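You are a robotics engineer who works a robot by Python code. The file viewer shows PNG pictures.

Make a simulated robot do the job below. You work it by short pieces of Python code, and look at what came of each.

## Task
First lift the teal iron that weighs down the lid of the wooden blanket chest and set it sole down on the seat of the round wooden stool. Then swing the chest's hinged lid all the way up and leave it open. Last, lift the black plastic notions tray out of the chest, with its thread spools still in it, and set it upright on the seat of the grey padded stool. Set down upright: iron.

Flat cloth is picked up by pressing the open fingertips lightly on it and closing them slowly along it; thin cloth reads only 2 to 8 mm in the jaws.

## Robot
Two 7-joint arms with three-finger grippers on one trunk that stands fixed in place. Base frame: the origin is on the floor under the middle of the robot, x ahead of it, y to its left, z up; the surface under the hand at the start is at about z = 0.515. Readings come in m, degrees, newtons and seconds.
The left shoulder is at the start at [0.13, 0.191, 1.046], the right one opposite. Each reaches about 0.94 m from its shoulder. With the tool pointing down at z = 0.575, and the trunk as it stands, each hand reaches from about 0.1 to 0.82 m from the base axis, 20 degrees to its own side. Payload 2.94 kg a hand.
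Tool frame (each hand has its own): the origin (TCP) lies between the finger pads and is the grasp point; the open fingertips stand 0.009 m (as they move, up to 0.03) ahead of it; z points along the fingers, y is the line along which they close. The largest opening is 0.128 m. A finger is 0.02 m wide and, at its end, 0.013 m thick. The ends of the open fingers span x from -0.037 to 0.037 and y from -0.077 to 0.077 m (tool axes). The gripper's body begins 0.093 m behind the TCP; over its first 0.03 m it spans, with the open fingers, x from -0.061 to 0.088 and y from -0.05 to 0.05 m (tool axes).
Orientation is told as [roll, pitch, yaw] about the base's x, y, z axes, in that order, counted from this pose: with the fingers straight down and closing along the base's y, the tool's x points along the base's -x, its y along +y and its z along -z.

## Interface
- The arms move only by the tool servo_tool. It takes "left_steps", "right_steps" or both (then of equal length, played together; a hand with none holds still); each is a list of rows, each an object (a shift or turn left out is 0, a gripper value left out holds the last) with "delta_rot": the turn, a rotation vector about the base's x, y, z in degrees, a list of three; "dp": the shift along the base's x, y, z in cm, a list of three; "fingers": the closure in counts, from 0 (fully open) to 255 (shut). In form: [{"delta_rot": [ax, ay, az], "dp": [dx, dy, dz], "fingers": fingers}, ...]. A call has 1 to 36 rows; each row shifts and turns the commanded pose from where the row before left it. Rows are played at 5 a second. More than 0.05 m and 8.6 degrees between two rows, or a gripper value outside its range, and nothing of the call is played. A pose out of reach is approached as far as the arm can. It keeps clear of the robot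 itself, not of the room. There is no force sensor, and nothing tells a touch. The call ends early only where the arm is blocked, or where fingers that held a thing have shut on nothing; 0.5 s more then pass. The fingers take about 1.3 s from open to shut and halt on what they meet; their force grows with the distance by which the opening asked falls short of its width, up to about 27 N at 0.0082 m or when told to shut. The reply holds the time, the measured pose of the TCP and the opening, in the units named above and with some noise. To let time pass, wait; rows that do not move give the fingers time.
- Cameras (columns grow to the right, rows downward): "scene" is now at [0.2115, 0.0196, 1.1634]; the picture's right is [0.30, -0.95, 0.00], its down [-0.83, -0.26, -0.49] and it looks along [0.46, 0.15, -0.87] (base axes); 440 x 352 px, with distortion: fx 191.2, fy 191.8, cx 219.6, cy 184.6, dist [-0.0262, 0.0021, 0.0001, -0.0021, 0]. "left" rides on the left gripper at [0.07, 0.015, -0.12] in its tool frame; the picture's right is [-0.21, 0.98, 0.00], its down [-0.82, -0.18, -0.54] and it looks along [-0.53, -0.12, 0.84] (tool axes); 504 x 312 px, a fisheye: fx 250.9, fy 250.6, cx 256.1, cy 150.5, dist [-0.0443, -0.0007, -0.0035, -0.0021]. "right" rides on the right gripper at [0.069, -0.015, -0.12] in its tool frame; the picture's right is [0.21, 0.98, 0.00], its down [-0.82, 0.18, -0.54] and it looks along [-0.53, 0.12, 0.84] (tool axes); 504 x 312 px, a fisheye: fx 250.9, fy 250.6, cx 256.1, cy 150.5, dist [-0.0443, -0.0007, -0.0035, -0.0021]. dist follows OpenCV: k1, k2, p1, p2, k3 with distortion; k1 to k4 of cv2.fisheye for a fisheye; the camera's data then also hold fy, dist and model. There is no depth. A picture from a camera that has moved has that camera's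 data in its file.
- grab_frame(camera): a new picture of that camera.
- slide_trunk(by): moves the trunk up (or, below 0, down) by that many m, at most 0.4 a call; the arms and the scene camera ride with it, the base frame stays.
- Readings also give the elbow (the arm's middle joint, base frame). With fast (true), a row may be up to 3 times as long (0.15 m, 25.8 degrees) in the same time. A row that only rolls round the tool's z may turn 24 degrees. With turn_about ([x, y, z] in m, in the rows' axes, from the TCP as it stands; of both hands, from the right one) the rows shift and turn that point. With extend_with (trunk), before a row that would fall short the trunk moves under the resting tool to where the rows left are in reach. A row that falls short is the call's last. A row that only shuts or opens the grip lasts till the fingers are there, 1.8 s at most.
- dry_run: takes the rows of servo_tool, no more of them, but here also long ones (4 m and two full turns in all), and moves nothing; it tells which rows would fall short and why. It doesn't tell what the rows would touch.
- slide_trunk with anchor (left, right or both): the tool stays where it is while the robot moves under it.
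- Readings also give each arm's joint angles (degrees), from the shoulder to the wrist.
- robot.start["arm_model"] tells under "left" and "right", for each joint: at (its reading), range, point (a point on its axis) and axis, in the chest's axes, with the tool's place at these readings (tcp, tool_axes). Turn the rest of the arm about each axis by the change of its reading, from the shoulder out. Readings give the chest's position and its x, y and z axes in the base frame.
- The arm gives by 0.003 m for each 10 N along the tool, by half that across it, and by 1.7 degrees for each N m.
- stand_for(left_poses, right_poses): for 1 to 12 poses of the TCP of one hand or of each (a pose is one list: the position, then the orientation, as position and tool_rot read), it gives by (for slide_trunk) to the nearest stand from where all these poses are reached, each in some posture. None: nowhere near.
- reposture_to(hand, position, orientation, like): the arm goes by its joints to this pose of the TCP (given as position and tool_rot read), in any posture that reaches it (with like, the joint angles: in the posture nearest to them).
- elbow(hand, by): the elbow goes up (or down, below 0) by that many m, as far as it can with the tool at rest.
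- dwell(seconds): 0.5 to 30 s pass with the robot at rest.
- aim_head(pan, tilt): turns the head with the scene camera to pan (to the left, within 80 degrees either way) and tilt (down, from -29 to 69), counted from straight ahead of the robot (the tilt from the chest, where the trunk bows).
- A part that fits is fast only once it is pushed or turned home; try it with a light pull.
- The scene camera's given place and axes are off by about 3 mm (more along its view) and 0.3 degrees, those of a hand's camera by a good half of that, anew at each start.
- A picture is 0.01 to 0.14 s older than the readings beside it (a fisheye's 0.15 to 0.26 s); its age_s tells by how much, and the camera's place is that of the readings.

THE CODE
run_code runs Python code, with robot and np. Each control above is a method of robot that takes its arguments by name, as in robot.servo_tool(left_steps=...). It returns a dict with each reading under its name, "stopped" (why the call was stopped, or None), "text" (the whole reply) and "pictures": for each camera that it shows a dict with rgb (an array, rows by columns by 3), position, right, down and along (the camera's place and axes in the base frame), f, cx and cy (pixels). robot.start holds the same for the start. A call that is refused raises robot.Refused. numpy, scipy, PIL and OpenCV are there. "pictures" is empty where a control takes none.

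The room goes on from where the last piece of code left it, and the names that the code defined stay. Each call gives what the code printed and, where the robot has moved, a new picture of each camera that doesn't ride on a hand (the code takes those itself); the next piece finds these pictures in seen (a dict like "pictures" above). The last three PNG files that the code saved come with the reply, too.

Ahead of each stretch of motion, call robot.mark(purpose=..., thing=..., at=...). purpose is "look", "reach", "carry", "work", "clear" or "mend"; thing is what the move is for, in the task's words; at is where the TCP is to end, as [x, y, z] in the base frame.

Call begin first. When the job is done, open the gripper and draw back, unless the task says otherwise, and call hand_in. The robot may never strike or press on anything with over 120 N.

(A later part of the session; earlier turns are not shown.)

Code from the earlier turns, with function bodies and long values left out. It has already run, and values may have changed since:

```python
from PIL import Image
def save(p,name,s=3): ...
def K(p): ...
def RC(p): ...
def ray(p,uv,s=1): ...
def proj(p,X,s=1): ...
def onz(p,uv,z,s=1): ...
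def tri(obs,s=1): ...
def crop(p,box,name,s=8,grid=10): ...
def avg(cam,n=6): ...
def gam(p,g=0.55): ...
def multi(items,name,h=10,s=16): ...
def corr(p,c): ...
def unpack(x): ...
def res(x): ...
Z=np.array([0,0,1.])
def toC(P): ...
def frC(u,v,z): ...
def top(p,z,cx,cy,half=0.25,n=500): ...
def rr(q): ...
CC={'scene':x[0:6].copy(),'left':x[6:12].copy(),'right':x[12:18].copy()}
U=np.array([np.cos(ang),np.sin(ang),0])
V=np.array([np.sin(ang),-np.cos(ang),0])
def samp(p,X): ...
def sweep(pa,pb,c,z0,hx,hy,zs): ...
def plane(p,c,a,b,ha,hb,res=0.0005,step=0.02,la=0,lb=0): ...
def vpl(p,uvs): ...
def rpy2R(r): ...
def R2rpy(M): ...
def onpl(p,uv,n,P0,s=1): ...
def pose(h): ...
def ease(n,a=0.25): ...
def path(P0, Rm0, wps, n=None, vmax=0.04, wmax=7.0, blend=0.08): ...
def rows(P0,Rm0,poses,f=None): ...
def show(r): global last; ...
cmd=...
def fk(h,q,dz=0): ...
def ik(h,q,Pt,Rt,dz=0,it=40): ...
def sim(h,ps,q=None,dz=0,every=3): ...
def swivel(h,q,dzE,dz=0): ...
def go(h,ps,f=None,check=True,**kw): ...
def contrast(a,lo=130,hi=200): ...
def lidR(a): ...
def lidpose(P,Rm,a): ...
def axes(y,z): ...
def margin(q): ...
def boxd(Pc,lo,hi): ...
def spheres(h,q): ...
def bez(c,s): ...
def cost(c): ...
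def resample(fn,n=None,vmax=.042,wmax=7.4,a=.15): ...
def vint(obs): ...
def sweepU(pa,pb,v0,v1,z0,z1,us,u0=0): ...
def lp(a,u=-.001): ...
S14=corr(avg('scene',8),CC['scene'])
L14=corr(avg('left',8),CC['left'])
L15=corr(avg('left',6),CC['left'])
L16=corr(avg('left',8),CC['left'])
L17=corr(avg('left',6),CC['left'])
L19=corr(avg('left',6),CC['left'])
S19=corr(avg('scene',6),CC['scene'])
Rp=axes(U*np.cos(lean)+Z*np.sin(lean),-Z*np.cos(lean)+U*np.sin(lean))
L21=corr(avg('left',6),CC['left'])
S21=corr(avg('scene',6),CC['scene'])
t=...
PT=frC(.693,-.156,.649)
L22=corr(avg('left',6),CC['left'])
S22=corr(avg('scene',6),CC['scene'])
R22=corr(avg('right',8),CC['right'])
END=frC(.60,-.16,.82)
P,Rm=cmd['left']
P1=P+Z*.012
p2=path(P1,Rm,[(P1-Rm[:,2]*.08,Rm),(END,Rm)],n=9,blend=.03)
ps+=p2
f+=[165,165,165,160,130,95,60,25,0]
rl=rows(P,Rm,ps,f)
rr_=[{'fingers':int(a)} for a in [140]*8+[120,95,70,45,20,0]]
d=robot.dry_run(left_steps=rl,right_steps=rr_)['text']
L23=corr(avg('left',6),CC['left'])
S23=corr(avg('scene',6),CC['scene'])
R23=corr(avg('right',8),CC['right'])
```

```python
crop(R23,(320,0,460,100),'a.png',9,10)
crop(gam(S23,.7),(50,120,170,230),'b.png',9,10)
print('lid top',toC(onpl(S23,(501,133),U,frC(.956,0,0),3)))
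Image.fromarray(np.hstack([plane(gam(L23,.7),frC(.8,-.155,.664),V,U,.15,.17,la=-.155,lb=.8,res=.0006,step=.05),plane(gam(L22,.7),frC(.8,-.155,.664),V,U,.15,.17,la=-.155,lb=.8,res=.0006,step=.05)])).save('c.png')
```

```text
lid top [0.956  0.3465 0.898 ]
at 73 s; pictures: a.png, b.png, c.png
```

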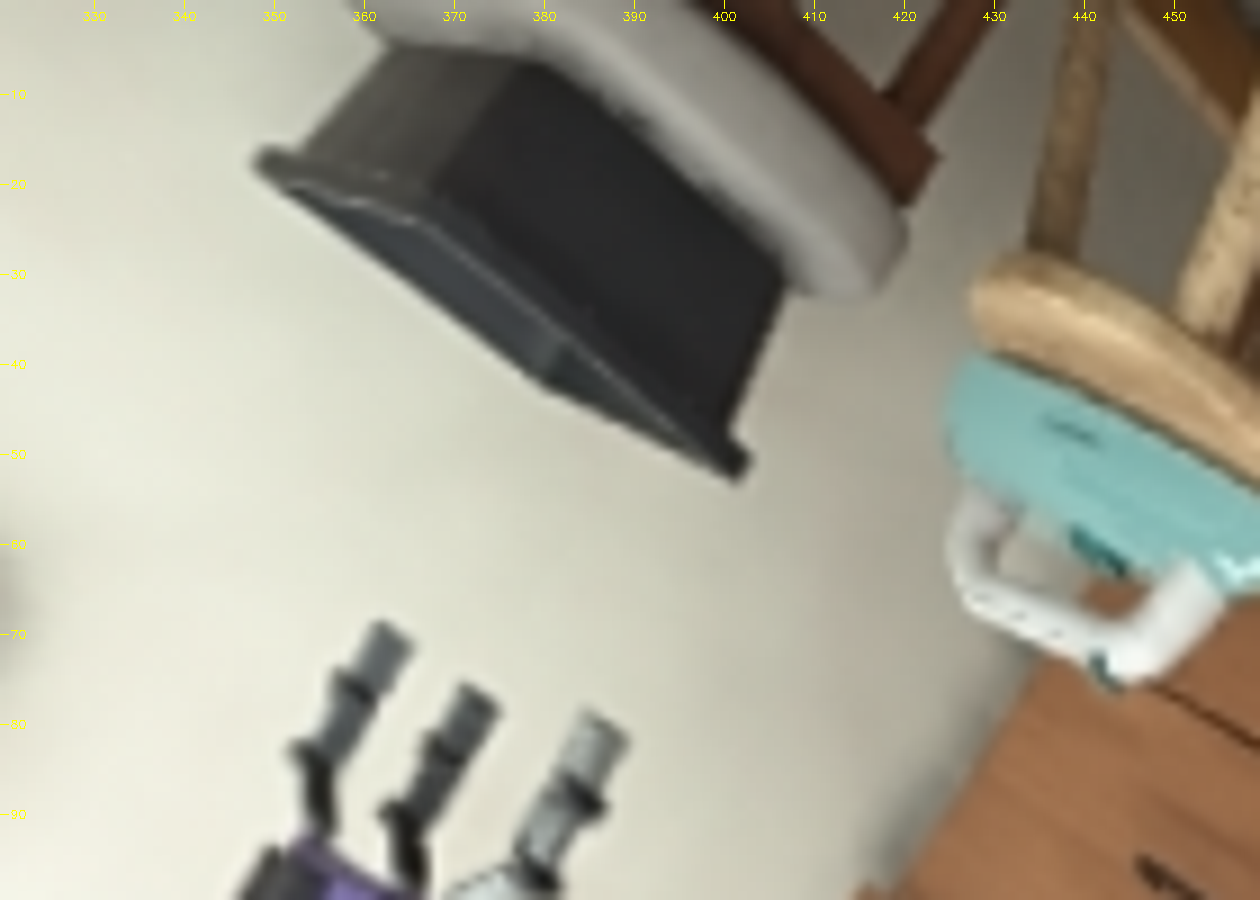

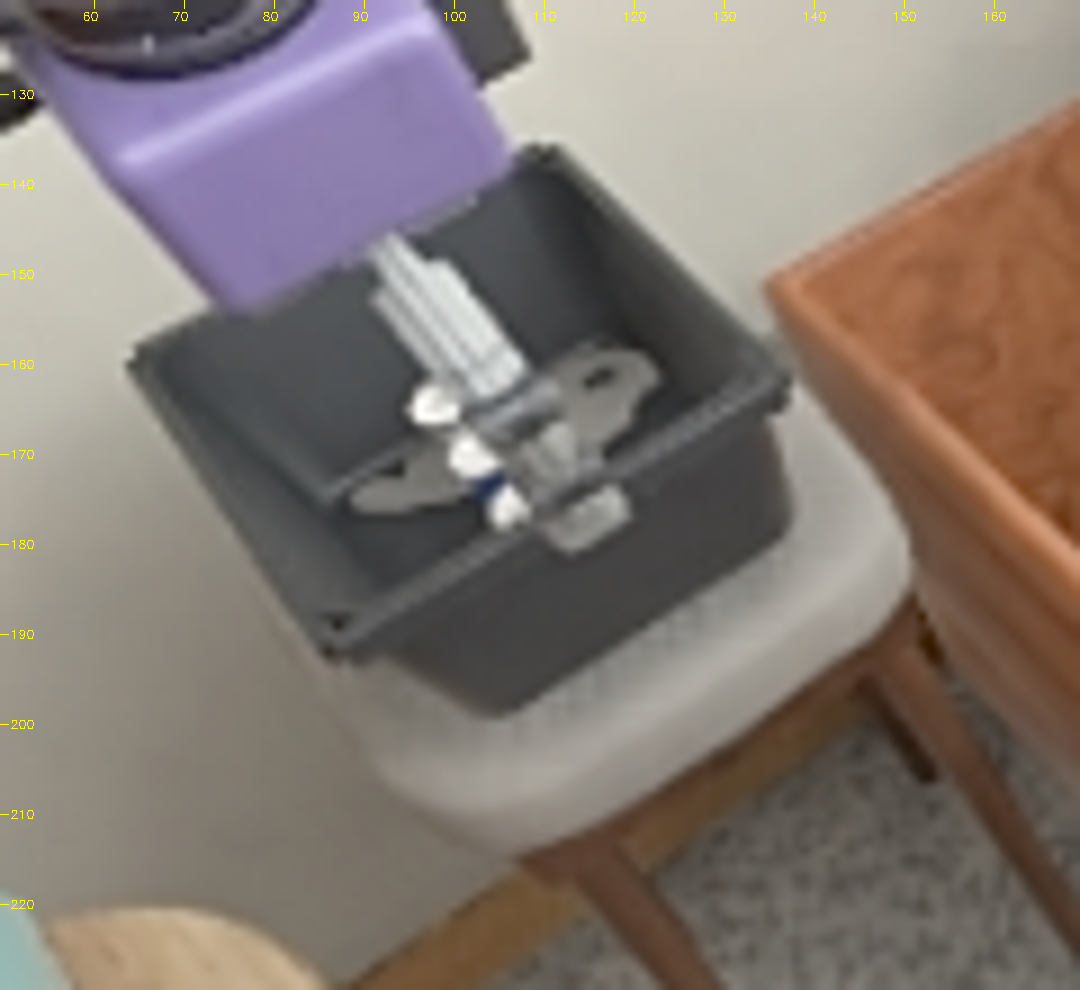

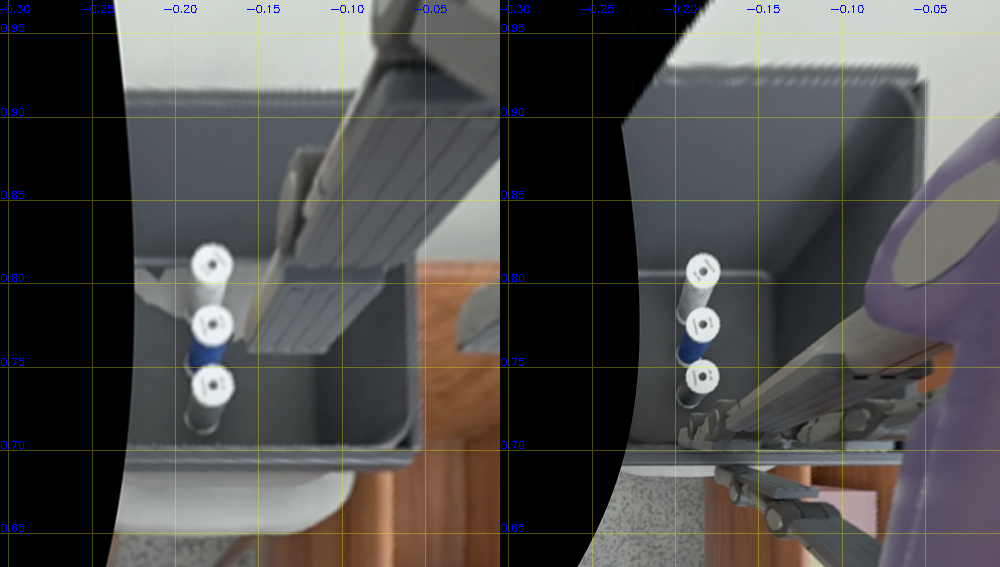

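```python
for nm,a,b in [('far-back',(110.8,134.8),(347.2,18.3)),('far-front',(63.2,159),(379.7,42.5)),('near-front',(85.7,191),(401.6,53.3)),('near-back',(137.6,160),(365,23.3))]:
    t=tri([(S23,a),(R23,b)]); print(nm,toC(t[0]),t[1])
```

```text
far-back [ 0.9317 -0.0492  0.6449] [0.0009, 0.0009]
far-front [ 0.9338 -0.2598  0.645 ] [0.0016, 0.0016]
near-front [ 0.7039 -0.2573  0.6533] [0.0011, 0.0011]
near-back [ 0.7022 -0.0453  0.6534] [0.0001, 0.0001]
at 73 s; pictures: none, as the robot has not moved
```

Request:
hand_in()

```text
Handed in.
```

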